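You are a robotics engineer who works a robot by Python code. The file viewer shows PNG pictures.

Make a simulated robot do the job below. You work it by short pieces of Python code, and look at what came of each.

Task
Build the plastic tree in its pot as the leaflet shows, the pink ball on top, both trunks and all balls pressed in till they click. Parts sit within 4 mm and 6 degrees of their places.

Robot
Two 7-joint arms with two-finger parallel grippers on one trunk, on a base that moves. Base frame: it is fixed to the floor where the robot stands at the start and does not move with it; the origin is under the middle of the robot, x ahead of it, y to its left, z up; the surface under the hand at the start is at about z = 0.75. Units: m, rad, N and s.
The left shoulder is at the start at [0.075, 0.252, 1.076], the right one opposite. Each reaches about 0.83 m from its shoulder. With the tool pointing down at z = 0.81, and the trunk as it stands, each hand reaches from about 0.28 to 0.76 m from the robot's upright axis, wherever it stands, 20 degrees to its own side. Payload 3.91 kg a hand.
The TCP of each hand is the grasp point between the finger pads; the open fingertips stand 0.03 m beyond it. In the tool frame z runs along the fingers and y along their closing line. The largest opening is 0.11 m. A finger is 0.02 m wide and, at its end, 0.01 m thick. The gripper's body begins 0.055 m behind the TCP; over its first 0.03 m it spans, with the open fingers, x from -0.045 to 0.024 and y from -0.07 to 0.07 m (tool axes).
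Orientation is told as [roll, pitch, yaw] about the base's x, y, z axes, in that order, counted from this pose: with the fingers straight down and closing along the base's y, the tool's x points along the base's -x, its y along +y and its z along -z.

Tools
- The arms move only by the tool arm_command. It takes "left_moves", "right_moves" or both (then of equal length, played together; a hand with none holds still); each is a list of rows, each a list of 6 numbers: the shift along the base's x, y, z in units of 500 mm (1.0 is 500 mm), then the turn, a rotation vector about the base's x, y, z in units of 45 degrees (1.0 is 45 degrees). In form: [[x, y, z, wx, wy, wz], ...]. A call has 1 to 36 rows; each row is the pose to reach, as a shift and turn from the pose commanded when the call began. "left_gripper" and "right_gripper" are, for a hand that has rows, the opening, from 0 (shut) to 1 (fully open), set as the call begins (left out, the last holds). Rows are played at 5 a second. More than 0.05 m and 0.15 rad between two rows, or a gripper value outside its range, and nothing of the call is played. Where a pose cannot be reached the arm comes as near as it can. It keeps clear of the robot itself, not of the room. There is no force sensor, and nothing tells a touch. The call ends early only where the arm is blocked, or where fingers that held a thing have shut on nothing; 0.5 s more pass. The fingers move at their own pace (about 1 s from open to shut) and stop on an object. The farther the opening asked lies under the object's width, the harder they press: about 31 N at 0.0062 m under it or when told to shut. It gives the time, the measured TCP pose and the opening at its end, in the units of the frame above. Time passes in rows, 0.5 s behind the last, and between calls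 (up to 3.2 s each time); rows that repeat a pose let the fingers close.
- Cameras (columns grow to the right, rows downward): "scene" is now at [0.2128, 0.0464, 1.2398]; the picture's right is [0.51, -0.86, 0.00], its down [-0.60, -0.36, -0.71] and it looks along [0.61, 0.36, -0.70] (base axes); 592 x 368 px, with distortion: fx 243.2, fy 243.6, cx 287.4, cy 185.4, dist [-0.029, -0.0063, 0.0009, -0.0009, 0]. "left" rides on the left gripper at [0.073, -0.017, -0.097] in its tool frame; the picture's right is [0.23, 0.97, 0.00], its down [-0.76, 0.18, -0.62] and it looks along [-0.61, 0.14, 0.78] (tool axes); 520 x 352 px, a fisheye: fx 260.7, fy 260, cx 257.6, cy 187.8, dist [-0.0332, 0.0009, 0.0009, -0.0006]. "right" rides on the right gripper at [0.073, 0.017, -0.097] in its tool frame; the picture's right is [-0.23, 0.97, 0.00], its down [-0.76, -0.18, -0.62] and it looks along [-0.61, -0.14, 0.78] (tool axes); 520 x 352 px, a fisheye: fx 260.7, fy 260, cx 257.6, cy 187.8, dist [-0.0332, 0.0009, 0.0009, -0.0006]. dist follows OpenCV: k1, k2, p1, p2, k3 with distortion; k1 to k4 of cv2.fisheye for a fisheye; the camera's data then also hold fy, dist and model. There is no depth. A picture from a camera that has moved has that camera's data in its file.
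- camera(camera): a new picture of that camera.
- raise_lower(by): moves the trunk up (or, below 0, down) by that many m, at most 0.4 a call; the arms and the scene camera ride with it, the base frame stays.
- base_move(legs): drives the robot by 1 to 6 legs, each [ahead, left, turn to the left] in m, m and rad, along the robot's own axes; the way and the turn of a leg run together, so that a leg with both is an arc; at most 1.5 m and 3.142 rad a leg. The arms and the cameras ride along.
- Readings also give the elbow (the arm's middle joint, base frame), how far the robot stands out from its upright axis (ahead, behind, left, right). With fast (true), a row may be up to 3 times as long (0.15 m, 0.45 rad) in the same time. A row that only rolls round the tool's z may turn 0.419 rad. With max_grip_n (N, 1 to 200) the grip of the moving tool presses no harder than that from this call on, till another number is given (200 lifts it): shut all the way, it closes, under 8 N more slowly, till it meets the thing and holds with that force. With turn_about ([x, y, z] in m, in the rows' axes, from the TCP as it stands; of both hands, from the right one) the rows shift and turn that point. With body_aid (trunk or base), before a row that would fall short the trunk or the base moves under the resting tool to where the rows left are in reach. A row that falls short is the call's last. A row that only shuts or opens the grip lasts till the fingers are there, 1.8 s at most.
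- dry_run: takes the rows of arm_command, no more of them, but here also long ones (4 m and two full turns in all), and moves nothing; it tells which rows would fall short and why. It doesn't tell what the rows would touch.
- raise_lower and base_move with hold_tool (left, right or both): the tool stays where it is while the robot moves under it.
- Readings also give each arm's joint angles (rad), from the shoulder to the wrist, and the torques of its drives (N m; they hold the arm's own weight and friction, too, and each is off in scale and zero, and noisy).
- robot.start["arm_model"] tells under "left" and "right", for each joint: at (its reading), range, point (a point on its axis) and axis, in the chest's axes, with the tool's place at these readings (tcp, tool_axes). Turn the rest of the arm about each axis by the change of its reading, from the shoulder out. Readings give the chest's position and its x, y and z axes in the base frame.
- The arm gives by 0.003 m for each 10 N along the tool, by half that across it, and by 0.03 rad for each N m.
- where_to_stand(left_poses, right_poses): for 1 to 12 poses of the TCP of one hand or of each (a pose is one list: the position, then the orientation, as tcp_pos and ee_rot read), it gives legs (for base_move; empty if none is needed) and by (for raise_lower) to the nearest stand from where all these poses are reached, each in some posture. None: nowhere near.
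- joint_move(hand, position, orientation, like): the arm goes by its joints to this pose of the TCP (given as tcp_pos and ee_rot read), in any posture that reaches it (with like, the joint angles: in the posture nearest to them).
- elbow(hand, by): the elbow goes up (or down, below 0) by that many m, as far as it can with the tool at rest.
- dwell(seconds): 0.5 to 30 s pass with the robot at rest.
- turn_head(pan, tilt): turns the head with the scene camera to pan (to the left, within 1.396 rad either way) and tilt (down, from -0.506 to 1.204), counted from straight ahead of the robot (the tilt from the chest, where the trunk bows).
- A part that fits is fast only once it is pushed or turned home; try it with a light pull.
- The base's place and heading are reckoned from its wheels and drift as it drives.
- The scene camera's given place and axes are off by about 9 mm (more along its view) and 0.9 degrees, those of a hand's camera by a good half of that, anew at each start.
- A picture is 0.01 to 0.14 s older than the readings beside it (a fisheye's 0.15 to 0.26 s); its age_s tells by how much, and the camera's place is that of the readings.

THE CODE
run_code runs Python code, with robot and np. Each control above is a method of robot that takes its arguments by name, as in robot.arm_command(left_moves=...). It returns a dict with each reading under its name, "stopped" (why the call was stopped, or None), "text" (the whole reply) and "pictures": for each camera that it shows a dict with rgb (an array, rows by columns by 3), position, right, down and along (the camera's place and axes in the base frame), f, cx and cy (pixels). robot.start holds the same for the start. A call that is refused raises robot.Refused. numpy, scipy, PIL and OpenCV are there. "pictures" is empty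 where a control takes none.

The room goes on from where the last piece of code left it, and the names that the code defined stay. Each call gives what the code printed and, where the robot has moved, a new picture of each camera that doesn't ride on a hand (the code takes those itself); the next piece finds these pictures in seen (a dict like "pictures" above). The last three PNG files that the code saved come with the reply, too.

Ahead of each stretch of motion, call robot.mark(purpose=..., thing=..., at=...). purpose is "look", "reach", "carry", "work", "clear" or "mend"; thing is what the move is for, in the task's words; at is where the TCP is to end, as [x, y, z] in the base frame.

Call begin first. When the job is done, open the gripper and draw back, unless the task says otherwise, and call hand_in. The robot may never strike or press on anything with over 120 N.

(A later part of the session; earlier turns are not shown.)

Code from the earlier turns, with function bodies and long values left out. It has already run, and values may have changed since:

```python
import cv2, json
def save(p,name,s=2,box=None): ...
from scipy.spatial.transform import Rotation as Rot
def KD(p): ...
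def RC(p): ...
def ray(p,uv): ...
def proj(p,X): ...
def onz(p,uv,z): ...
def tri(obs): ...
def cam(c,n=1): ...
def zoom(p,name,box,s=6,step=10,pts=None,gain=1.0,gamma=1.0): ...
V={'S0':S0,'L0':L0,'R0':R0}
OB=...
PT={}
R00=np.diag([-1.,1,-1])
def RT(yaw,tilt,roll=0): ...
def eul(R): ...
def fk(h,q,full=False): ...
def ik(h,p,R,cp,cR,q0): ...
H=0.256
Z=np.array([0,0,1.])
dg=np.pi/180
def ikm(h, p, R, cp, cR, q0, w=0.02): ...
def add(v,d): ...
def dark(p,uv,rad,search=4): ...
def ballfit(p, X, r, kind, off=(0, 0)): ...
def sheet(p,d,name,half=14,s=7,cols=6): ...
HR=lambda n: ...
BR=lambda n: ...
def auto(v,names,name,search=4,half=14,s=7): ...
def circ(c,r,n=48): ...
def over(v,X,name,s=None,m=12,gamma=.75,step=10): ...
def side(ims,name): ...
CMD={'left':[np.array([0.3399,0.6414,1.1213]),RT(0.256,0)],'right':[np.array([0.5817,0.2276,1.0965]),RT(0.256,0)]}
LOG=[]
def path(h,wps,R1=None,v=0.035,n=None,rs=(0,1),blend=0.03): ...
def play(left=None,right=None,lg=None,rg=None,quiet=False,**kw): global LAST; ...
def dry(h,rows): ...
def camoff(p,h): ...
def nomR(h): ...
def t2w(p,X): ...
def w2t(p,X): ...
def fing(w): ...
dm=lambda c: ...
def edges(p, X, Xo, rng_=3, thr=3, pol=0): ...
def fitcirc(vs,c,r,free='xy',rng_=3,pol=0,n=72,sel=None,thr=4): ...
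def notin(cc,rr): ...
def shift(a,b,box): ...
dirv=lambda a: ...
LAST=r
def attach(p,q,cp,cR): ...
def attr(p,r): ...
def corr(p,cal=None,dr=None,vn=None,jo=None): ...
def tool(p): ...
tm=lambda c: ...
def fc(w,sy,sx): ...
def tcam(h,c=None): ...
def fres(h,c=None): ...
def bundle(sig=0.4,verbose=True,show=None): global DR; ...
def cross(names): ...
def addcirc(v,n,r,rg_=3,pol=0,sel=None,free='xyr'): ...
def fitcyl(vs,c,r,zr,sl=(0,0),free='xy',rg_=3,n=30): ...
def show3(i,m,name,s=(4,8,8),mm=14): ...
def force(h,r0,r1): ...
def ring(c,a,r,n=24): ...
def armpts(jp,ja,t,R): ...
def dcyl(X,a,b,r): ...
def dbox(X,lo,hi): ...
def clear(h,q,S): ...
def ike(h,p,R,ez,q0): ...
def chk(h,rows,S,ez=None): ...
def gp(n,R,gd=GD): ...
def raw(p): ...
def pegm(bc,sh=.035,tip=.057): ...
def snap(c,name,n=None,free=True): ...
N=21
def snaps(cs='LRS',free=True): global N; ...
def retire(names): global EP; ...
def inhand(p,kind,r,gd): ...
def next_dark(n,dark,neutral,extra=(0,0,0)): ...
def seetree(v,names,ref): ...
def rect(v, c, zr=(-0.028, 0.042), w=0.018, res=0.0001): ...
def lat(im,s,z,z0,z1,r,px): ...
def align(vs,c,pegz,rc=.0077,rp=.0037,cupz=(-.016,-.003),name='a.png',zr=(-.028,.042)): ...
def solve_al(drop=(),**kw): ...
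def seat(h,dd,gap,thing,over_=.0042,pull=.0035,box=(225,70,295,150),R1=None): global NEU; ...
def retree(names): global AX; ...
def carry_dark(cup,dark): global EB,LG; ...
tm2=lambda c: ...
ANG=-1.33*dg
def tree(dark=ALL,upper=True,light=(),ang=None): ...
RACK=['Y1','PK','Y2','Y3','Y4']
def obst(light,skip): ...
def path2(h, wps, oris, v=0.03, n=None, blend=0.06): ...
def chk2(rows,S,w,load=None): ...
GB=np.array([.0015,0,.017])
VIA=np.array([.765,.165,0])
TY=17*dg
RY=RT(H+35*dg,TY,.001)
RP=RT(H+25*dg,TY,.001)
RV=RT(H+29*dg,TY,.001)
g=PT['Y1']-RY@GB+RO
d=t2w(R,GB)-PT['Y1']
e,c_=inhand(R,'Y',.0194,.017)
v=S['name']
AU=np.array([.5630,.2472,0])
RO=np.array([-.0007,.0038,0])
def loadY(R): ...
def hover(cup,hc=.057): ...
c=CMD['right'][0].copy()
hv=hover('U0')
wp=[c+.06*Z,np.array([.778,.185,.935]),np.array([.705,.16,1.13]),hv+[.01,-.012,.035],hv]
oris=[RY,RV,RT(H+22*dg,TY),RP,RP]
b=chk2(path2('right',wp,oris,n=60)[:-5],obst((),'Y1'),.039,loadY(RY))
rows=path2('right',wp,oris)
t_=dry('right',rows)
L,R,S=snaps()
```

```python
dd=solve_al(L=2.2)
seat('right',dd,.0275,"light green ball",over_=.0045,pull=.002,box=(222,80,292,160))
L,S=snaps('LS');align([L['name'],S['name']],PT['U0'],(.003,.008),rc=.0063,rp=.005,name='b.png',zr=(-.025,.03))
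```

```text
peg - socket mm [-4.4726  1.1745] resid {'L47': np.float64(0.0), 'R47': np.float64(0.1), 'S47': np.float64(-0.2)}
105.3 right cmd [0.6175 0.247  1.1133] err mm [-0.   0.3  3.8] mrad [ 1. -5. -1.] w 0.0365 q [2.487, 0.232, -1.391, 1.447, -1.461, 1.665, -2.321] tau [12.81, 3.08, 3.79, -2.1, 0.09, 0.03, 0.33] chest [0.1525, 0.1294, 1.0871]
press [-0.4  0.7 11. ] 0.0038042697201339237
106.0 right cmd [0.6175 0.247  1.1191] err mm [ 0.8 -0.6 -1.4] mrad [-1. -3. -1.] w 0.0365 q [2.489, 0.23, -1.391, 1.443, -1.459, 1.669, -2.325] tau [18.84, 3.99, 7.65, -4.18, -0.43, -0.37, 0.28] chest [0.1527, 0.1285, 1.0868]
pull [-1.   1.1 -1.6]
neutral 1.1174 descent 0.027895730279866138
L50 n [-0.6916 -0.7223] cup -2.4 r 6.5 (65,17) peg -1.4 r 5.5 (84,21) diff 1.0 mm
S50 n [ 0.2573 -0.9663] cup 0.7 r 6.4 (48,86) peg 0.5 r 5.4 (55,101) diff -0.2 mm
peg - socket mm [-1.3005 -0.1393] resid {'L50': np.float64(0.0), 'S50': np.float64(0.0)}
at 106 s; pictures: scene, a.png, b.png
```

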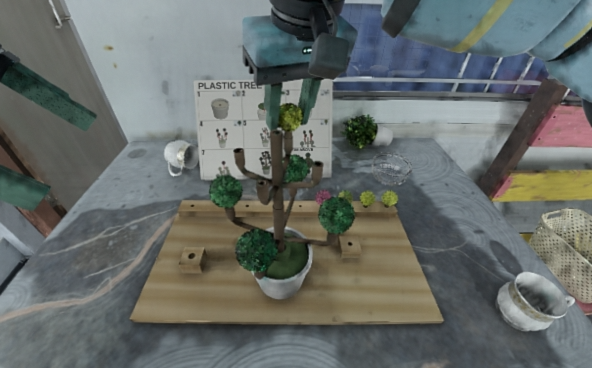

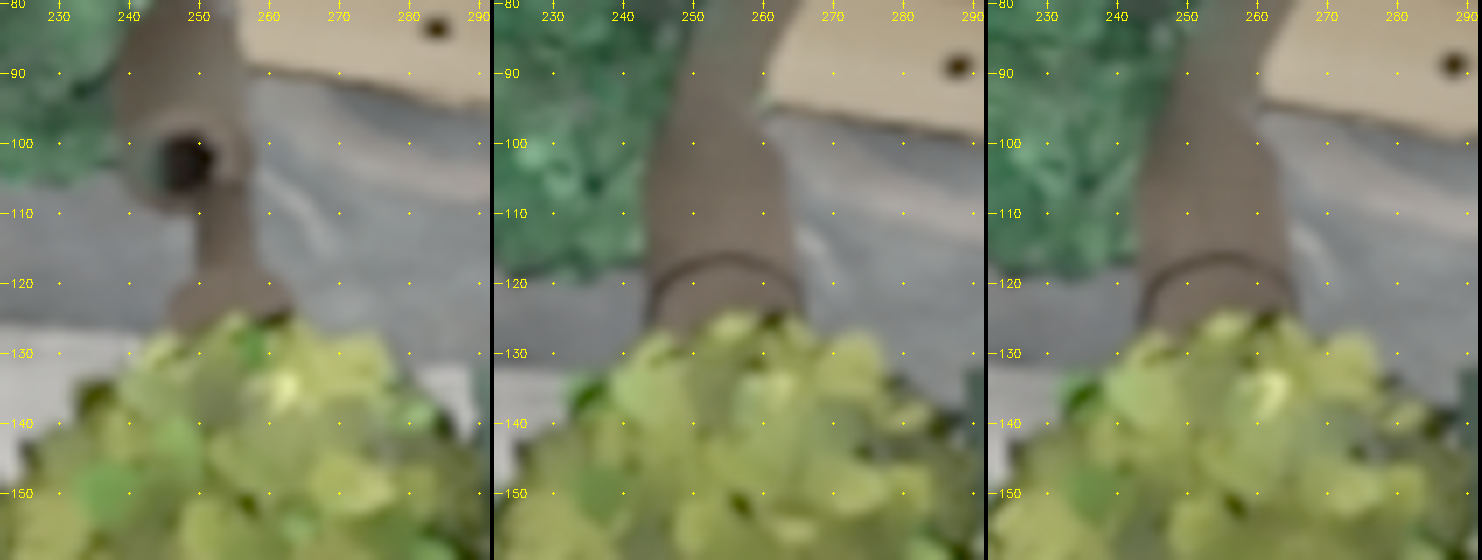

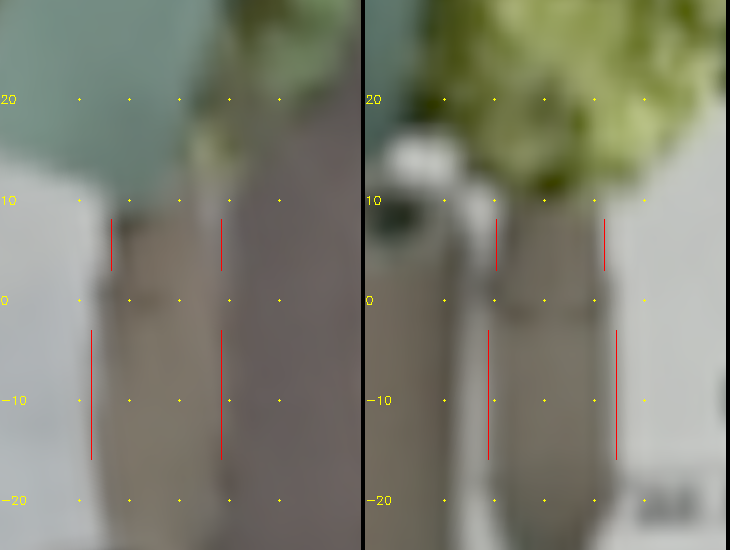

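```python
rb=LOG[-3][3];r=play(right=path('right',[CMD['right'][0]+.002*Z],n=1));F=force('right',rb,r);print(F)
Rp,=snaps('R',False);print(shift(V['R48'],Rp,(238,85,270,113)))
zoom(Rp,'c.png',(222,80,292,160),7,10,gamma=.6)
RN=RT(H-40*dg,TY,.001)
def plan_to(n,Rg):
    c=CMD['right'][0].copy();g=PT[n]-Rg@GB+RO
    e0,e1=eul(CMD['right'][1]),eul(Rg);mid=lambda f:Rot.from_euler('xyz',e0+f*(e1-e0)).as_matrix()@R00
    return g,[c+.075*Z,np.array([.69,min(.14,g[1]+.06),1.15]),g+[-.008,0,.11],g],[mid(0),mid(.45),mid(.97),Rg]
for n,lt in (('Y4',(0,)),('Y3',(0,)),('Y2',(0,))):
    g,wp,oris=plan_to(n,RN);print(n);chk2(path2('right',wp,oris,n=40),obst(lt,n),.051);rows=path2('right',wp,oris);dry('right',rows)
    print(len(rows),np.linalg.norm(np.diff(rows[:,3:],axis=0),axis=1).max()*np.pi/4)
```

```text
106.6 right cmd [0.6175 0.247  1.1211] err mm [1.5 0.5 0.5] mrad [-1.  1. -0.] w 0.0365 q [2.492, 0.229, -1.386, 1.435, -1.454, 1.672, -2.328] tau [18.65, 4.23, 7.07, -3.41, -0.52, -0.34, 0.36] chest [0.1525, 0.1284, 1.0869]
[-1.2  1.1 -0.4]
(array([ 0.21, -0.33], dtype=float32), 0.81)
Y4
clearance mm {'body': (41, 39), 'flange': (92, 39), 'j6': (147, 39), 'fore': (127, 0), 'elb': (191, 0), 'cam': (81, 39), 'fing': (2, 0), 'ik': (0, 0)} elbow [ 0.5616 -0.1709  1.0492] [ 2.03  0.53 -1.63  1.2  -1.9   1.39 -1.72] -2.43
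every row is in reach
20 0.15571071102388734
Y3
clearance mm {'body': (42, 39), 'flange': (92, 39), 'j6': (97, 38), 'fore': (98, 38), 'elb': (162, 39), 'cam': (59, 22), 'fing': (2, 0), 'ik': (0, 0)} elbow [ 0.566  -0.1313  1.0441] [ 2.02  0.41 -1.6   1.16 -1.92  1.44 -1.65] -2.43
every row is in reach
18 0.2106822406530288
Y2
clearance mm {'body': (40, 39), 'flange': (59, 37), 'j6': (50, 39), 'fore': (63, 38), 'elb': (116, 38), 'cam': (11, 29), 'fing': (2, 0), 'ik': (0, 0)} elbow [ 0.566  -0.0847  1.0483] [ 2.04  0.27 -1.65  1.07 -1.89  1.44 -1.59] -2.43
every row is in reach
18 0.20470145157097422
at 107 s; pictures: scene, c.png
```

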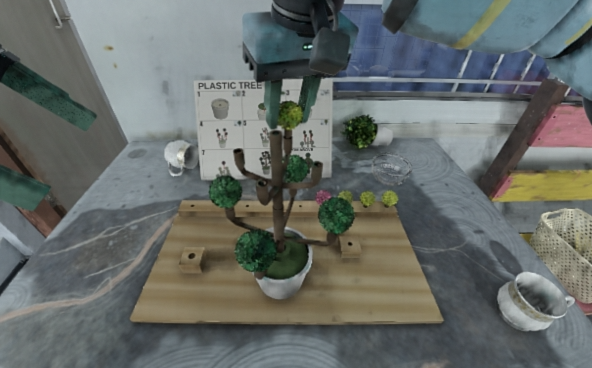

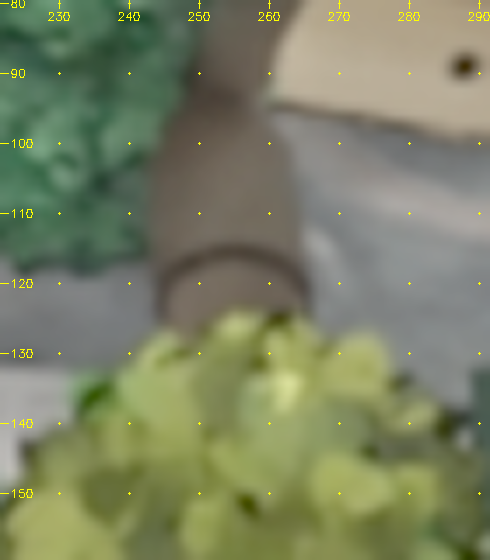

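```python
L,S=snaps('LS')
def rects(vs,c,name,zr=(-.02,.03)):
    ims=[]
    for v in vs:
        im,s,z,n,px=rect(v,c,zr,w=.014);im=np.ascontiguousarray((np.clip(im/255,0,1)**.6*255).astype(np.uint8))
        for t in np.arange(-.015,zr[1],.005):y=int((z[0]-t)/1e-4);cv2.putText(im,'%d'%round(t*1e3),(0,y+4),0,.4,(255,255,0),1);cv2.circle(im,(140,y),1,(255,255,0),-1)
        cv2.putText(im,v,(100,14),0,.5,(255,0,0),1);ims.append(im)
    side(ims,name)
rects(['S47','S50',S['name'],'L50',L['name']],PT['U0'],'a.png')
for lg in LOG[-4:]:
    r_=lg[3];p_,_=fk('right',np.array(r_['right_joint angles']));print(lg[1],np.array(r_['chest position'])+np.array(r_['chest axes']).T@p_,r_['right_tcp_pos'])
print('ball',shift(V['S50'],S,(281,103,303,128)),'tree',shift(V['S50'],S,(230,145,270,190)),shift(V['S50'],S,(308,158,328,186)),'leaflet',shift(V['S50'],S,(198,80,240,145)))
side([zoom(V[v],None,(232,95,278,140),11,10,gamma=.6) for v in('R48','R49',Rp['name'])],'b.png')
```

```text
[0.6131 0.2482 1.1453] [0.6118 0.2495 1.1465] [0.6123, 0.2478, 1.1472]
[0.6175 0.247  1.1133] [0.6179 0.2478 1.1182] [0.6175, 0.2473, 1.1171]
[0.6175 0.247  1.1191] [0.6181 0.2468 1.1184] [0.6183, 0.2464, 1.1177]
[0.6175 0.247  1.1211] [0.6179 0.2467 1.122 ] [0.619, 0.2475, 1.1216]
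ball (array([-0.25, -1.52], dtype=float32), 0.5) tree (array([-0.24,  0.27], dtype=float32), 0.98) (array([-0.32,  0.21], dtype=float32), 0.97) leaflet (array([0.06, 0.1 ], dtype=float32), 1.0)
at 107 s; pictures: a.png, b.png
```

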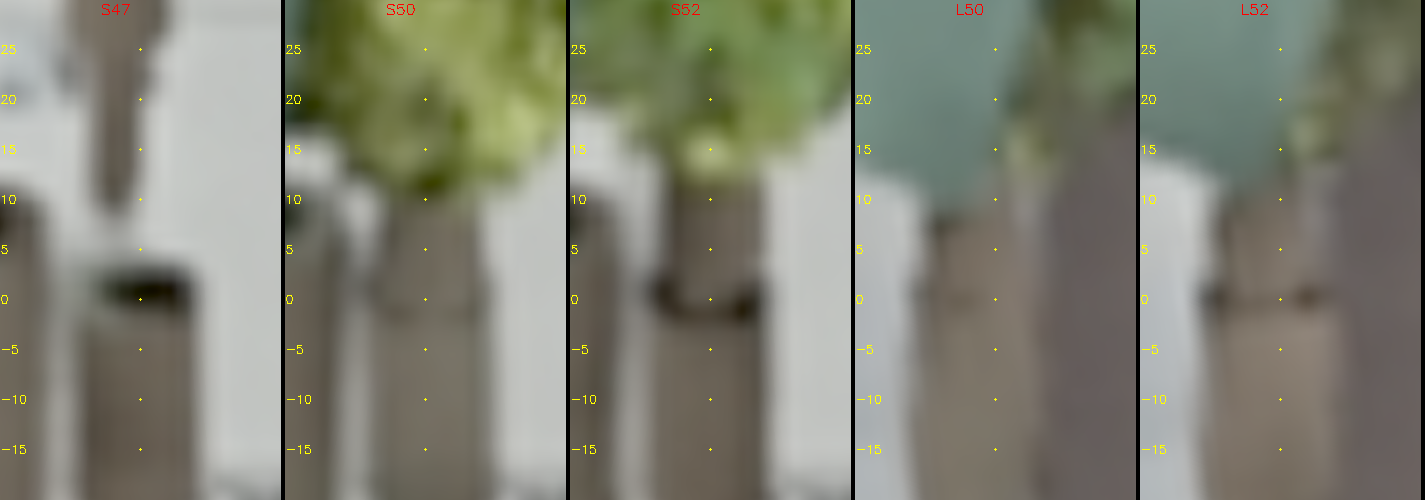

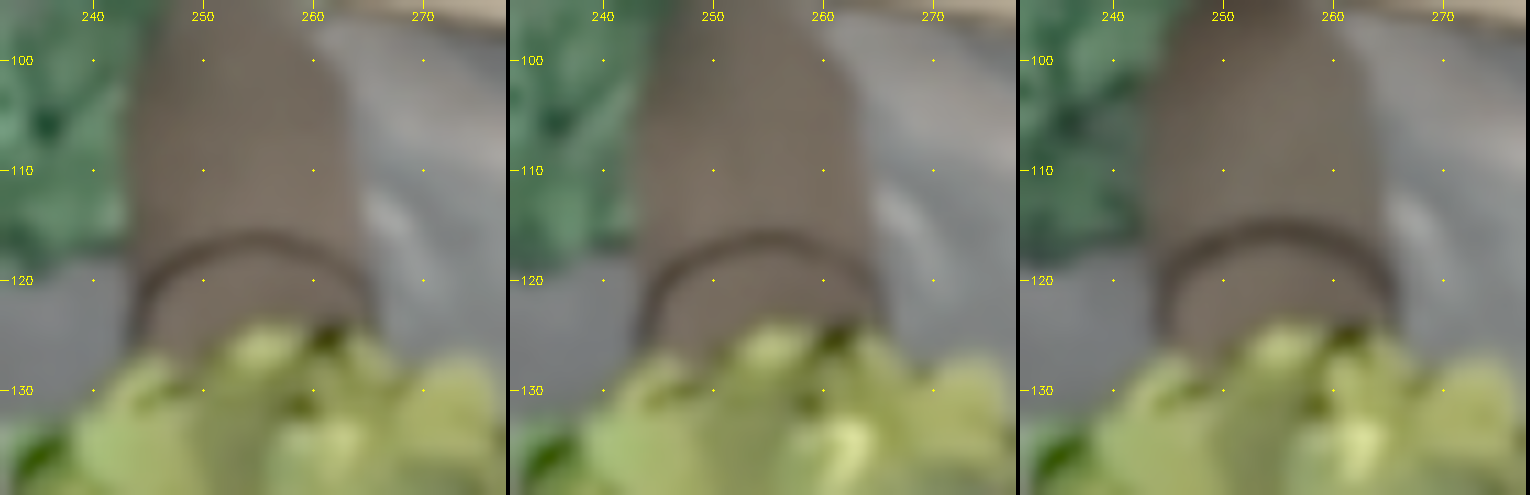

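```python
robot.mark(purpose="mend",thing="light green ball",at=[0.6175,0.247,1.1174])
play(right=path('right',[np.r_[CMD['right'][0][:2],1.1174+.024]],n=3))
L,R,S=snaps();print(N)
dd=align([p['name'] for p in(L,R,S)],PT['U0'],(.011,.019),rc=.0063,rp=.0027)
def fkz(lg):
    h,r_=lg[0],lg[3];p_,_=fk(h,np.array(r_[h+'_joint angles']));return (np.array(r_['chest position'])+np.array(r_['chest axes']).T@p_)[2]
for lg in LOG:
    if (lg[0]=='left' and .96<lg[1][2]<1.035) or (lg[0]=='right' and 1.082<lg[1][2]<1.13): print(lg[3]['time'],lg[0],lg[1],round(fkz(lg),4))
```

```text
107.6 right cmd [0.6175 0.247  1.1414] err mm [0.9 0.3 1.3] mrad [-2.  1. -1.] w 0.0365 q [2.522, 0.209, -1.37, 1.381, -1.436, 1.705, -2.354] tau [18.34, 3.03, 7.35, -3.34, -0.25, -0.43, 0.31] chest [0.1528, 0.1284, 1.0869]
53
L53 n [-0.6915 -0.7224] cup -1.6 r 6.8 (73,15) peg 2.7 r 2.5 (87,98) diff 4.3 mm
R53 n [ 0.506  -0.8625] cup -0.3 r 6.5 (18,6) peg 0.2 r 2.7 (27,40) diff 0.5 mm
S53 n [ 0.2576 -0.9662] cup -0.1 r 6.2 (59,96) peg 0.4 r 2.7 (135,131) diff 0.5 mm
peg - socket mm [-3.4372 -2.3247] resid {'L53': np.float64(-0.2), 'R53': np.float64(-0.2), 'S53': np.float64(0.9)}
29.3 left [0.5642 0.2502 0.99  ] 0.9902
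30.6 left [0.5642 0.2502 0.9615] 0.9683
31.3 left [0.5642 0.2502 0.9707] 0.9691
32.1 left [0.5642 0.2502 0.9677] 0.9683
40.6 left [0.5602 0.1648 1.029 ] 1.0283
42.0 left [0.5592 0.1655 1.014 ] 1.0151
43.3 left [0.5592 0.1655 0.9965] 1.0003
44.1 left [0.5592 0.1655 1.0055] 1.0025
44.8 left [0.5592 0.1655 1.0012] 1.0021
52.8 left [0.651  0.2479 1.0312] 1.034
54.9 left [0.6473 0.2498 0.9965] 1.0022
55.5 left [0.6473 0.2498 1.0037] 1.004
56.0 left [0.6473 0.2498 1.0057] 1.0041
56.8 left [0.6473 0.2498 1.002 ] 1.0017
65.4 left [0.4721 0.2514 1.031 ] 1.0327
67.7 left [0.4746 0.2534 0.997 ] 1.0022
68.6 left [0.4746 0.2534 1.0055] 1.0043
69.4 left [0.4746 0.2534 1.0025] 1.0039
79.2 left [0.5625 0.338  1.031 ] 1.0315
81.3 left [0.5627 0.3415 0.997 ] 1.0033
82.0 left [0.5627 0.3415 1.0056] 1.0022
82.8 left [0.5627 0.3415 1.0023] 1.002
89.8 right [0.5654 0.2511 1.128 ] 1.1295
91.9 right [0.5637 0.2533 1.0833] 1.0922
92.8 right [0.5637 0.2533 1.0941] 1.0922
93.5 right [0.5637 0.2533 1.0905] 1.0914
105.3 right [0.6175 0.247  1.1133] 1.1182
106.0 right [0.6175 0.247  1.1191] 1.1184
106.6 right [0.6175 0.247  1.1211] 1.122
at 108 s; pictures: scene, a.png
```

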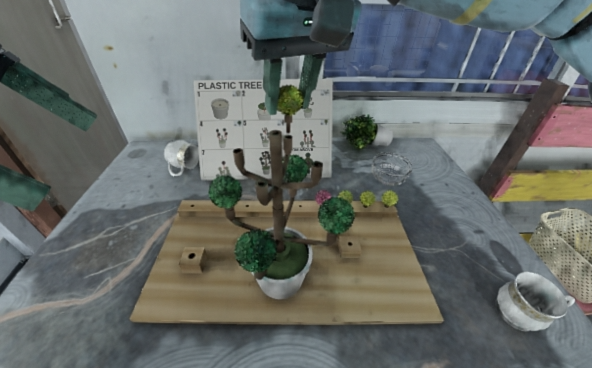

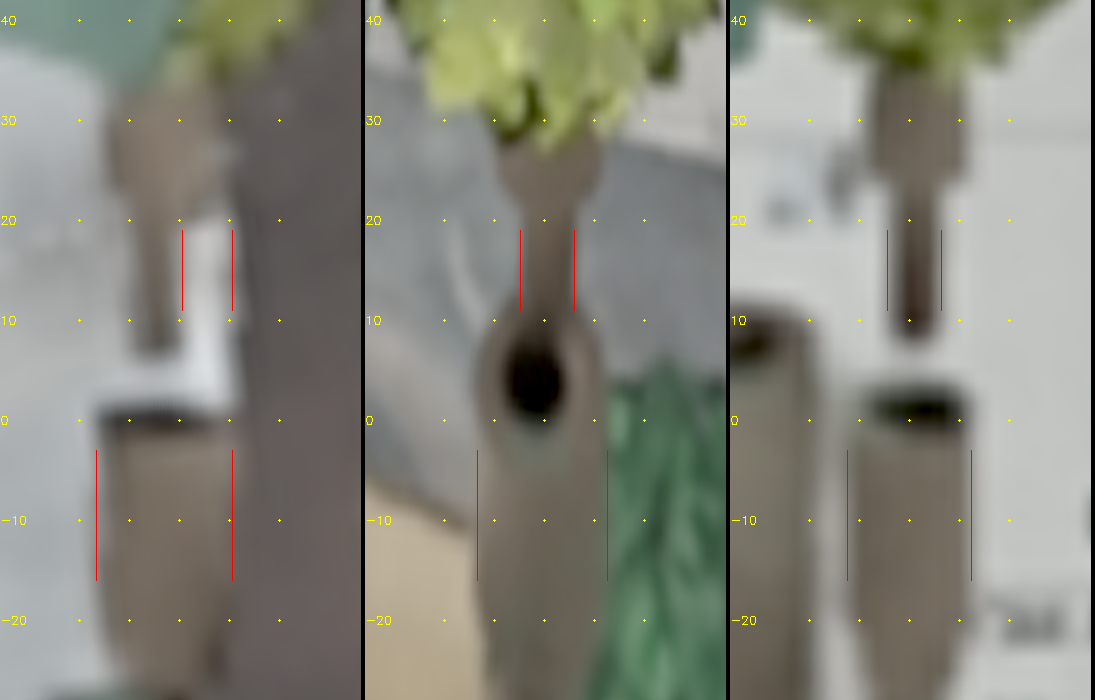

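```python
def seat2(cup,dd,gap,thing,over_=.0052,pull=.002,zn=None):
    global NEU
    h='right';r0=LAST;c0=CMD[h][0]-dd;n0=N;b0=(r0['right_tcp_pos'][2]+fkz(LOG[-1]))/2-c0[2]
    robot.mark(purpose="work",thing=thing,at=(c0-gap*Z).tolist())
    zs=np.r_[.001,.003,np.linspace(.003,gap+over_,8)[1:]]
    rows=np.array([np.r_[(c0-z*Z-CMD[h][0])/.5,0,0,0] for z in zs])
    r1=play(right=rows);F1=force(h,r0,r1);L1,R1,S1=snaps('LRS',False);z1=(r1['right_tcp_pos'][2]+fkz(LOG[-1]))/2
    est=z1-(b0+.001)/2+.0006;print('press',F1,'neutral by reading',est,'by picture',c0[2]-gap)
    box=(232,88,278,140);ims=[zoom(R1,None,box,11,10,gamma=.6)];side(ims,'b.png');rects(['S%d'%n0,S1['name'],L1['name']],PT[cup],'a.png')
    if not(abs(est-(c0[2]-gap))<.003 and F1[2]>4): print('not as expected');return
    NEU=zn or (est+c0[2]-gap)/2
    r2=play(right=path(h,[np.r_[c0[:2],NEU+pull]],n=2));L2,R2,S2=snaps('LRS',False)
    print('pull',force(h,r0,r2),'rose by',(r2['right_tcp_pos'][2]+fkz(LOG[-1]))/2-z1,'NEU',NEU,N)
    side(ims+[zoom(R2,None,box,11,10,gamma=.6)],'b.png');rects([S1['name'],S2['name'],L1['name'],L2['name']],PT[cup],'a.png')
dd=solve_al(L=-.3,R=.8)
seat2('U0',dd,.0235,"light green ball")
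```

```text
peg - socket mm [ 0.8745 -0.3841] resid {'L53': np.float64(-0.0), 'R53': np.float64(-0.0), 'S53': np.float64(0.1)}
109.6 right cmd [0.6167 0.2474 1.1127] err mm [-0.1  0.3  5.5] mrad [ 0. -7. -1.] w 0.0365 q [2.485, 0.229, -1.386, 1.447, -1.466, 1.67, -2.321] tau [13.62, 2.38, 3.33, -1.87, 0.28, -0.15, 0.44] chest [0.1523, 0.1283, 1.087]
press [ 0.3 -0.6 11.3] neutral by reading 1.1180048062436134 by picture 1.1179
110.2 right cmd [0.6167 0.2474 1.12  ] err mm [-0.1  0.5 -1.7] mrad [-4. -3. -1.] w 0.0365 q [2.487, 0.227, -1.386, 1.443, -1.463, 1.674, -2.323] tau [20.37, 4.35, 8.73, -4.2, -0.42, -0.58, 0.35] chest [0.1528, 0.1285, 1.0868]
pull [-0.4  0.4 -4.6] rose by 0.00016928747842048786 NEU 1.1179524031218067 55
at 110 s; pictures: scene, b.png, a.png
```

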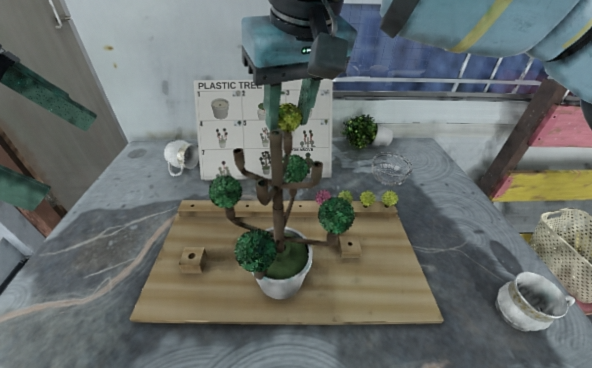

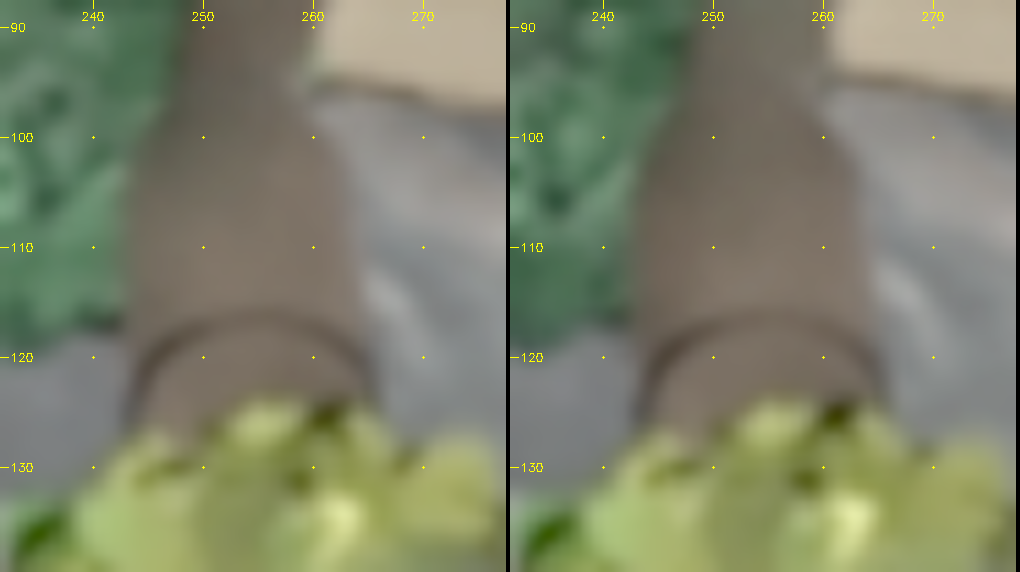

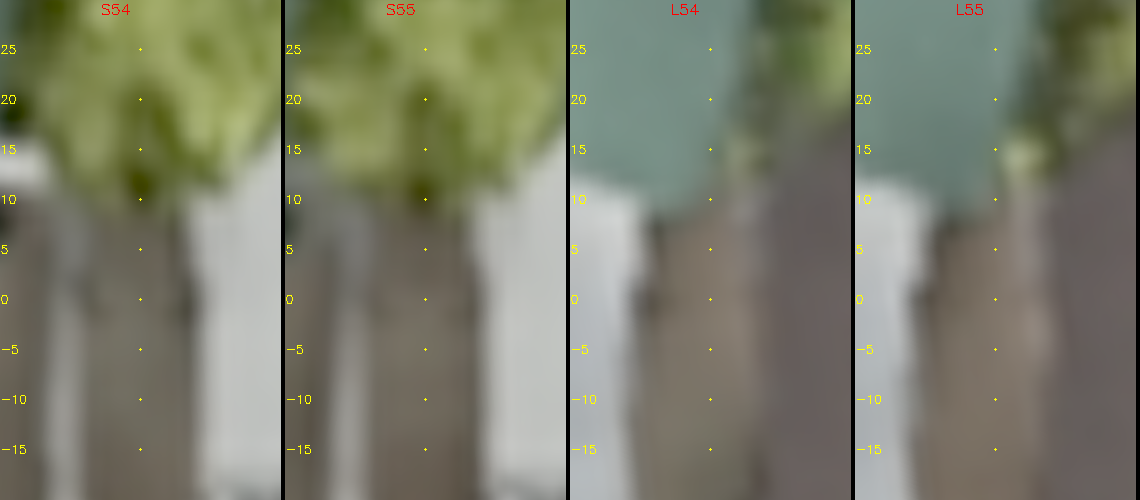

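```python
def rows2(wp,oris,v=.032):
    # even pace in shift and turn together
    fine=np.vstack([np.zeros(6),path2('right',wp,oris,n=300)]);d=np.diff(fine,axis=0)
    cost=np.r_[0,np.cumsum(np.maximum(np.linalg.norm(d[:,:3],axis=1)*.5/v,np.linalg.norm(d[:,3:],axis=1)*np.pi/4/.1))];n=int(np.ceil(cost[-1]))
    t=np.linspace(0,1,401);w=np.minimum(1,np.minimum(t,1-t)/.22+.05);S_=np.r_[0,np.cumsum(w[1:]+w[:-1])];s=np.interp(np.arange(1,n+1)/n,t,S_/S_[-1])*cost[-1]
    return np.stack([np.interp(s,cost,fine[:,k]) for k in range(6)],1)
RN=RT(H-38*dg,TY,.001)
def mids(Ra,Rb,fs):
    e0,e1=eul(Ra),eul(Rb);return [Rot.from_euler('xyz',e0+f*(e1-e0)).as_matrix()@R00 for f in fs]
def next_light(n,light,Rg,ro,up=0,thing="light green ball",w=.051,via=None):
    c=CMD['right'][0].copy();c[2]=NEU;sv=CMD['right'][0];CMD['right'][0]=c
    g=PT[n]-Rg@GB+ro
    wp=[c+.085*Z,np.array([.68,.10,1.16]),g+([-.004,-.015,.12] if via is None else via),g+up*Z];oris=mids(CMD['right'][1],Rg,(0,.45,.95,1))
    b=chk2(path2('right',wp,oris,n=50)[8:],obst(light,n),w);CMD['right'][0]=sv
    assert min(v for k,v in b.items() if k not in('ik','fing'))>12 and b['fing']>2 and b['ik']>-5
    robot.mark(purpose="clear",thing="light green ball",at=(c+.07*Z).tolist())
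    play(right=path('right',[c],n=1),rg=w)
    robot.mark(purpose="reach",thing=thing,at=g.tolist())
    play(right=rows2(wp,oris))
    L,R,S=snaps();print(N)
    add(R['name'],auto(R['name'],[n],None));E_=ballfit.E
    zoom(R,'a.png',(100,20,400,260),3,20,np.vstack([E_,proj(corr(R),t2w(R,fing(w)))]),gamma=.8)
    bundle(verbose=False);e=w2t(R,PT[n]+up*Z);print('ball in hand',e,tool(R)[0]-CMD['right'][0],eul(tool(R)[1])-eul(Rg))
    return e
e=next_light('Y4',(0,),RN,np.array([0,.003,-.001]))
def where_upper(names):
    v='S%d'%N;o=auto(v,names,'b.png',3)
    for n in o:print(n,(onz(corr(V[v]),o[n],PT[n][2])-PT[n])*1e3)
where_upper(['U1','U2','U3','Uc'])
```

```text
clearance mm {'body': (41, 41), 'flange': (91, 41), 'j6': (146, 41), 'fore': (141, 40), 'elb': (207, 40), 'cam': (81, 41), 'fing': (6, 40), 'ik': (0, 0)} elbow [ 0.5602 -0.1736  1.0407] [ 2.    0.53 -1.57  1.2  -1.94  1.41 -1.77] -2.43
111.0 right cmd [0.6167 0.2474 1.118 ] err mm [-0.2  1.   0.9] mrad [ 2.  2. -0.] w 0.0516 q [2.492, 0.232, -1.398, 1.443, -1.45, 1.658, -2.325] tau [17.55, 3.76, 6.94, -3.57, -0.23, -0.36, 0.32] chest [0.1536, 0.1294, 1.088]
115.4 right cmd [0.8185 0.0313 0.8279] err mm [ 2.4 -1.1  0.8] mrad [-2. -2.  3.] w 0.0516 q [2.072, 0.531, -1.705, 1.197, -1.848, 1.344, -1.756] tau [20.96, 2.34, 7.15, -1.19, -0.28, -0.3, 0.32] chest [0.1528, 0.129, 1.087]
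56
Y4 [260.4 164. ] [-0.  -1.5] r 0.019 72
ball in hand [0.0008 0.0015 0.0168] [-0.0012 -0.004   0.0004] [-0.0033  0.0012  0.0001]
U1 [237.5 150.3] [ 0.  -0.8] r [0.0021 0.0042]
U2 [260.5 183.5] [-0.3 -0.1] r [0.0019 0.003 ]
U3 [317.3 163.8] [ 0.2 -0.5] r [0.0025 0.005 ]
Uc [275.5 132.8] [0.7 0. ] r [0.0021 0.0036]
U1 [1.7262 0.7166 0.    ]
U2 [0.0604 0.3302 0.    ]
U3 [ 1.0757 -0.0888  0.    ]
Uc [ 0.1739 -0.7604  0.    ]
at 115 s; pictures: scene, a.png, b.png
```

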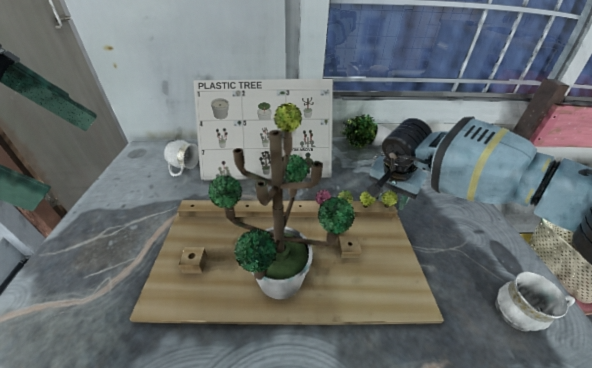

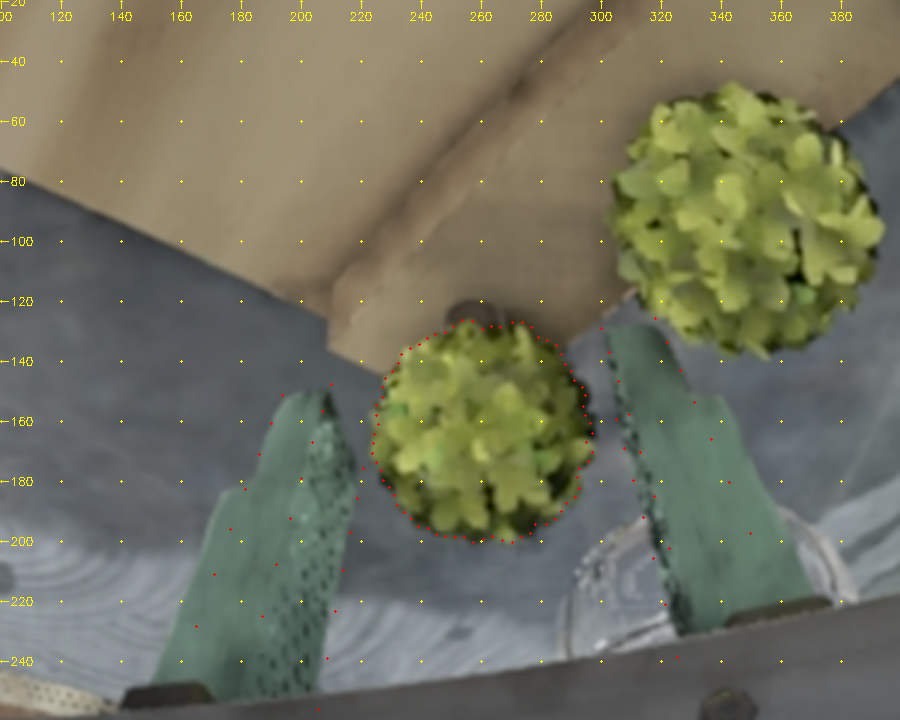

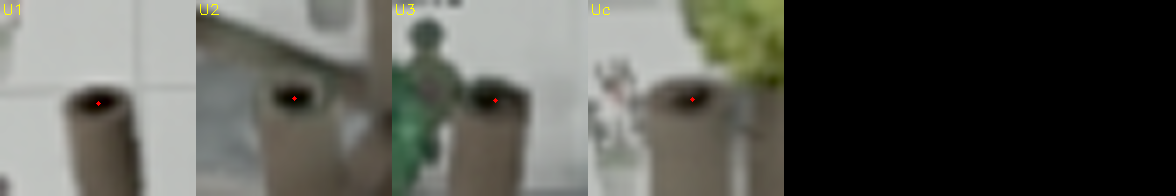

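```python
def hover(cup,hc=.057): return PT[cup]+hc*Z-RP@GB+[.0016,.0038,0]
def carry_light(n,cup,light,e,thing="light green ball",hc=.057,wpf=None):
    if abs(e[1])>.0012: play(right=path('right',[CMD['right'][0]+CMD['right'][1][:,1]*e[1]],n=1))
    c=CMD['right'][0].copy();hv=hover(cup,hc)
    wp=[c+.07*Z,c+[-.012,-.012 if n=='Y2' else 0,.14],np.array([.675,.115,1.17]),hv+[.005,-.008,.05],hv];oris=mids(CMD['right'][1],RP,(0,.12,.7,1,1))
    if wpf:wp,oris=wpf(c,hv)
    b=chk2(path2('right',wp,oris,n=60)[:-4],obst(light,n),.038,loadY(RP));rows=rows2(wp,oris);t_=dry('right',rows)
    assert min(list(b.values())[:-1])>4 and 'every row' in t_
    play(right=np.zeros((1,6)),rg=0);assert LAST['right_width']>.03
    RACK.remove(n)
    robot.mark(purpose="carry",thing=thing,at=(hv-.028*Z).tolist())
    play(right=rows)
    L,R,S=snaps();print(N)
    dd=align([p['name'] for p in(L,R,S)],PT[cup],(.014,.022),rc=.0064 if cup!='Uc' else .0075,rp=.0027)
    zoom(R,'b.png',(100,0,400,260),3,20,gamma=.8);return dd
dd=carry_light('Y4','U3',(0,),e)
```

```text
116.0 right cmd [0.8191 0.0326 0.8279] err mm [ 0.9 -0.2  1.4] mrad [-2. -2.  5.] w 0.0516 q [2.073, 0.527, -1.703, 1.192, -1.847, 1.346, -1.758] tau [21.01, 1.95, 7.09, -1.77, -0.31, -0.26, 0.36] chest [0.1527, 0.1291, 1.087]
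clearance mm {'body': (42, 0), 'flange': (92, 0), 'j6': (147, 0), 'fore': (141, 0), 'elb': (207, 0), 'cam': (81, 0), 'fing': (8, 0), 'load': (16, 0), 'ik': (0, 0)} elbow [ 0.5447 -0.118   1.1995] [ 2.48  0.34 -1.2   1.69 -1.41  1.83 -2.16] -2.27
every row is in reach
117.0 right cmd [0.8191 0.0326 0.8279] err mm [ 1.  -0.2  1.4] mrad [-2. -2.  5.] w 0.0366 q [2.073, 0.525, -1.703, 1.192, -1.847, 1.346, -1.758] tau [20.97, 2.56, 6.8, -1.98, -0.21, -0.31, 0.32] chest [0.1527, 0.129, 1.087]
121.0 right cmd [0.5606 0.1949 1.1453] err mm [-0.9 -1.   0.4] mrad [ 2. -4.  0.] w 0.0366 q [2.569, 0.38, -1.34, 1.714, -1.335, 1.712, -2.175] tau [15.81, 2.73, 6.78, -4.42, -0.3, -0.35, 0.37] chest [0.1536, 0.1284, 1.0856]
57
L57 n [-0.8236 -0.5672] cup -1.5 r 6.7 (64,68) peg -1.3 r 2.2 (32,53) diff 0.2 mm
R57 n [ 0.494  -0.8695] cup -2.1 r 6.6 (39,31) peg -1.7 r 2.7 (14,8) diff 0.4 mm
S57 n [ 0.1113 -0.9938] cup -0.2 r 6.9 (64,87) peg -0.5 r 2.9 (113,121) diff -0.3 mm
peg - socket mm [ 0.1778 -0.159 ] resid {'L57': np.float64(-0.3), 'R57': np.float64(-0.2), 'S57': np.float64(0.5)}
at 121 s; pictures: scene, a.png, b.png
```

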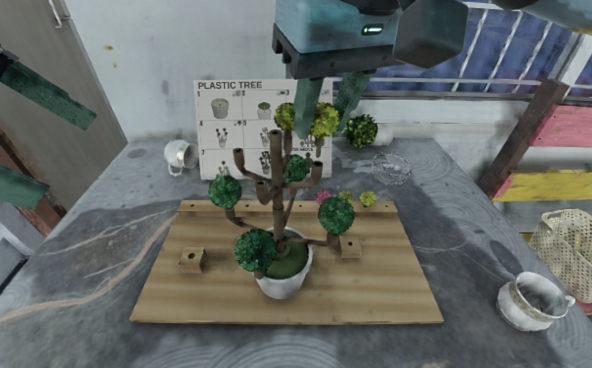

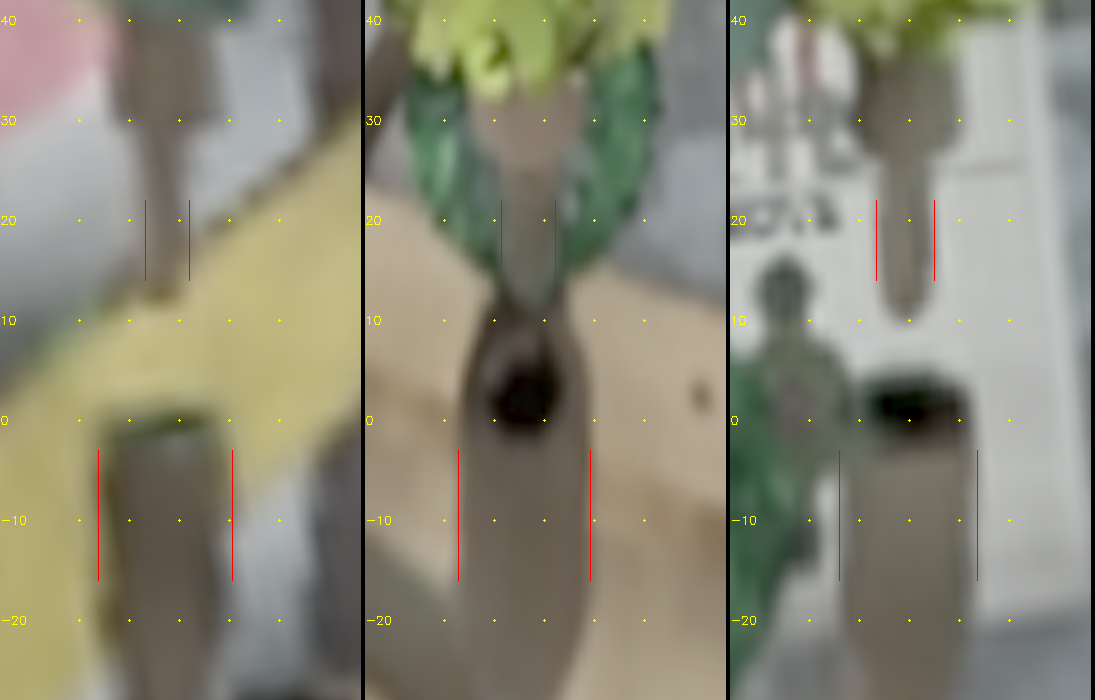

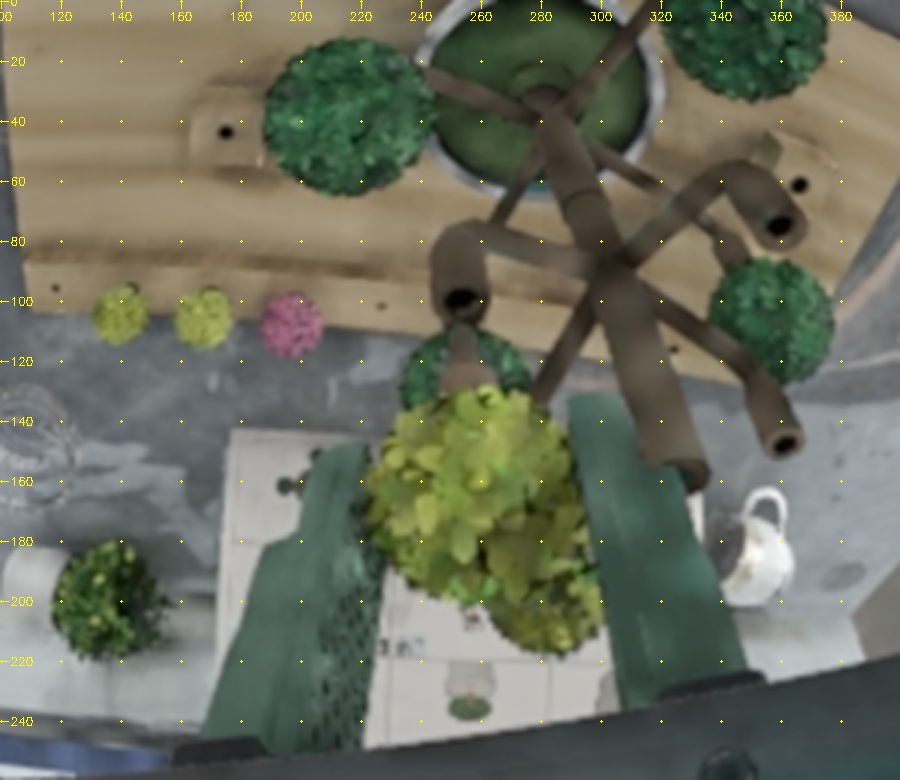

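```python
seat2('U3',np.array([.0002,-.0001,0]),.0285,"light green ball")
```

```text
123.1 right cmd [0.5604 0.195  1.1116] err mm [ 0.7 -1.4  6.2] mrad [ 3. -5.  1.] w 0.0366 q [2.522, 0.398, -1.36, 1.775, -1.377, 1.674, -2.147] tau [11.47, 1.31, 3.94, -2.56, -0.02, -0.79, 0.41] chest [0.152, 0.1284, 1.0869]
press [-0.2 -4.  10.3] neutral by reading 1.1183320173011648 by picture 1.1167957302798661
123.9 right cmd [0.5604 0.195  1.1196] err mm [ 2.4 -1.  -1.3] mrad [1. 0. 4.] w 0.0366 q [2.524, 0.393, -1.36, 1.768, -1.374, 1.679, -2.15] tau [17.57, 3.52, 8.65, -3.53, -0.58, -0.67, 0.45] chest [0.1533, 0.1271, 1.0865]
pull [ 0.6 -0.8 -4.3] rose by 0.000217347006999713 NEU 1.1175638737905154 59
at 124 s; pictures: scene, b.png, a.png
```

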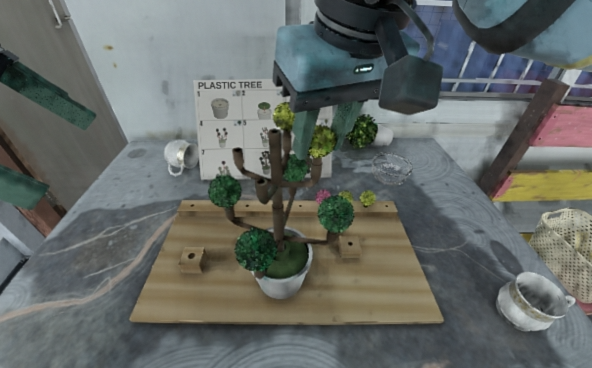

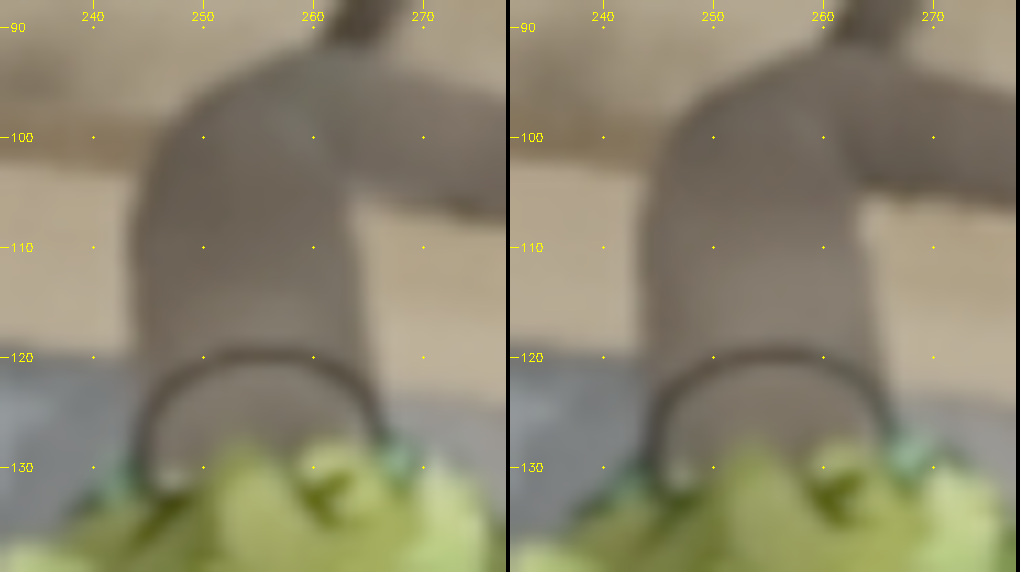

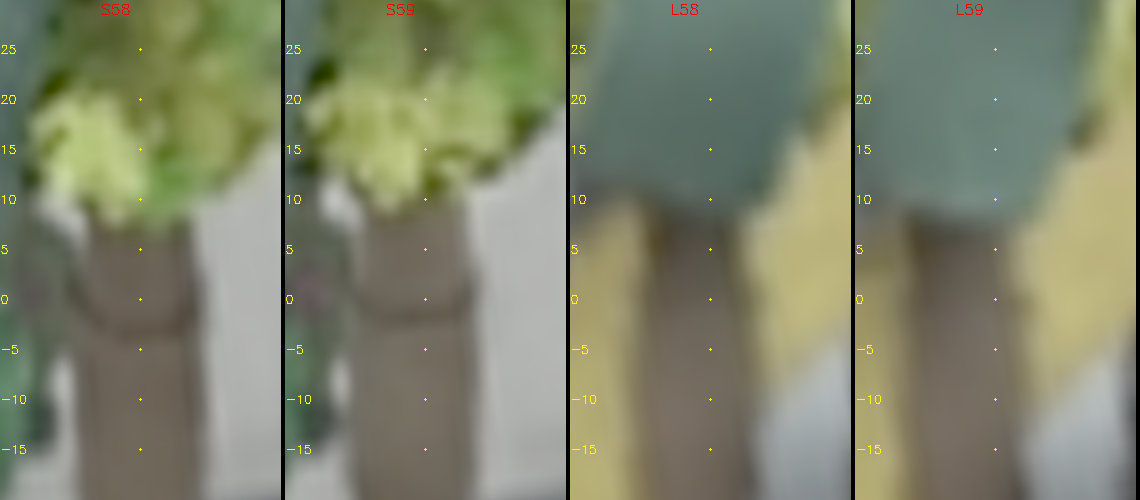

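```python
e=next_light('Y3',(0,3),RN,np.array([.0008,.0042,-.001]))
where_upper(['U1','U2','Uc'])
```

```text
clearance mm {'body': (41, 41), 'flange': (92, 41), 'j6': (99, 40), 'fore': (99, 40), 'elb': (163, 41), 'cam': (69, 19), 'fing': (6, 40), 'ik': (0, 0)} elbow [ 0.5657 -0.1322  1.0422] [ 2.01  0.41 -1.6   1.16 -1.93  1.43 -1.69] -2.28
124.6 right cmd [0.5604 0.195  1.1176] err mm [ 2.5 -1.2  1. ] mrad [ 1. -3.  1.] w 0.0513 q [2.522, 0.394, -1.358, 1.768, -1.375, 1.679, -2.15] tau [16.05, 2.83, 6.72, -3.71, -0.3, -0.41, 0.31] chest [0.1531, 0.127, 1.0866]
129.1 right cmd [0.8049 0.0886 0.8279] err mm [1.  0.5 0.5] mrad [-0.  2.  4.] w 0.0513 q [2.091, 0.398, -1.737, 1.147, -1.819, 1.36, -1.679] tau [22.22, 2.77, 7.32, -1.14, -0.29, -0.28, 0.27] chest [0.1531, 0.127, 1.0865]
60
Y3 [254.  166.4] [-2.3  0.4] r 0.019 68
ball in hand [ 0.0008 -0.0019  0.0157] [-0.0012 -0.0026  0.0005] [-0.0029  0.0074 -0.0003]
U1 [238.  150.3] [ 0.6 -0.3] r [0.002 0.004]
U2 [260.7 182.5] [-0.1 -0.7] r [0.0017 0.0028]
Uc [275. 132.] [ 0.2 -0.3] r [0.0022 0.0048]
U1 [ 0.9721 -0.402   0.    ]
U2 [1.133  0.4943 0.    ]
Uc [ 0.6886 -0.02    0.    ]
at 129 s; pictures: scene, a.png, b.png
```

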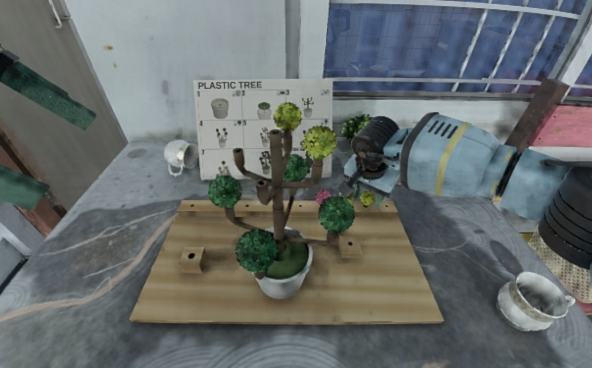

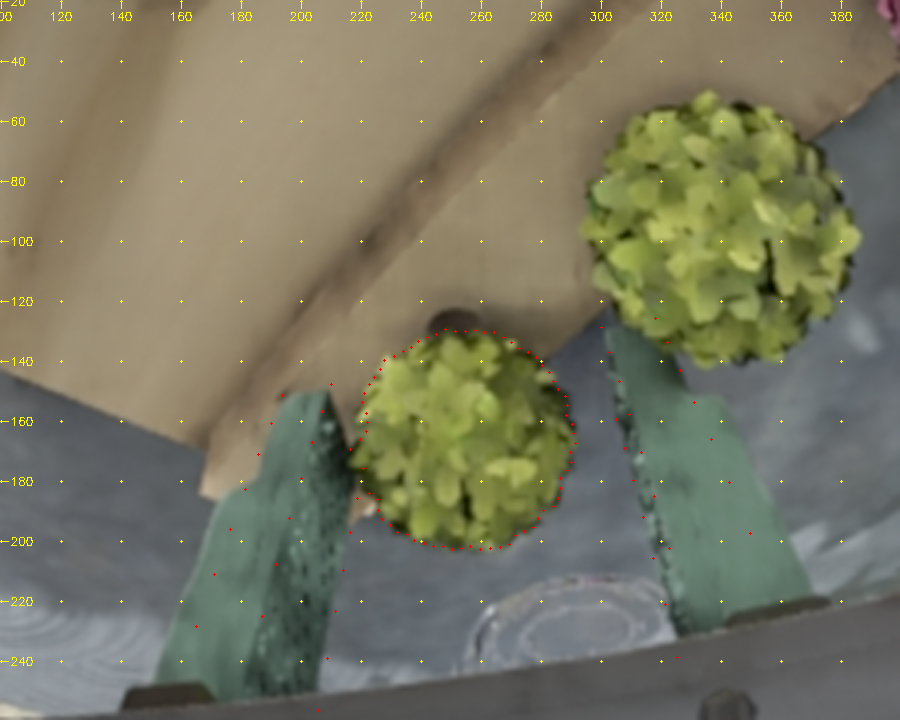

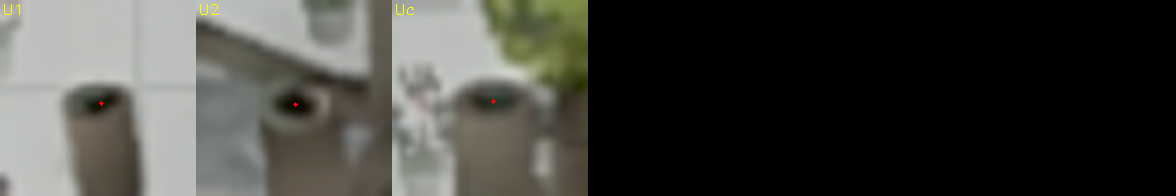

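```python
def wp_hi(c,hv): return [c+.07*Z,c+[-.012,0,.14],np.array([.665,.14,1.2]),hv+[.005,-.008,.06],hv],mids(CMD['right'][1],RP,(0,.12,.7,1,1))
dd=carry_light('Y3','U1',(0,3),e+[0,.0003,0],wpf=wp_hi)
```

```text
129.6 right cmd [0.8042 0.0871 0.8279] err mm [ 2.1 -1.3  0.8] mrad [1. 4. 4.] w 0.0513 q [2.091, 0.405, -1.737, 1.155, -1.819, 1.36, -1.677] tau [21.88, 2.5, 6.51, -1.46, -0.33, -0.29, 0.29] chest [0.153, 0.127, 1.0865]
clearance mm {'body': (42, 0), 'flange': (93, 0), 'j6': (99, 0), 'fore': (100, 0), 'elb': (121, 55), 'cam': (63, 24), 'fing': (8, 0), 'load': (18, 0), 'ik': (0, 0)} elbow [ 0.5244 -0.0173  1.2132] [ 2.51  0.04 -1.27  1.33 -1.49  1.78 -2.23] -2.32
every row is in reach
130.6 right cmd [0.8042 0.0871 0.8279] err mm [ 2.1 -1.3  0.9] mrad [-0.  2.  4.] w 0.0363 q [2.093, 0.407, -1.737, 1.155, -1.819, 1.36, -1.677] tau [21.37, 2.2, 6.52, -1.09, -0.25, -0.25, 0.32] chest [0.1531, 0.127, 1.0865]
135.0 right cmd [0.5631 0.3025 1.1453] err mm [ 1.8  0.1 -1.2] mrad [-4.  2. -1.] w 0.0363 q [2.574, 0.054, -1.389, 1.344, -1.396, 1.679, -2.232] tau [16.78, 4.85, 6.65, -3.5, -0.26, -0.45, 0.37] chest [0.1531, 0.1289, 1.0867]
61
L61 n [-0.6827 -0.7307] cup -1.2 r 6.3 (19,23) peg -3.9 r 3.2 (71,13) diff -2.7 mm
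R61 n [ 0.4943 -0.8693] cup -1.1 r 6.6 (32,59) peg -1.8 r 2.6 (28,24) diff -0.7 mm
S61 n [ 0.4782 -0.8782] cup 0.2 r 6.7 (85,108) peg -0.8 r 2.6 (92,105) diff -1.0 mm
peg - socket mm [1.8756 1.9468] resid {'L61': np.float64(-0.0), 'R61': np.float64(-0.1), 'S61': np.float64(0.2)}
at 135 s; pictures: scene, a.png, b.png
```

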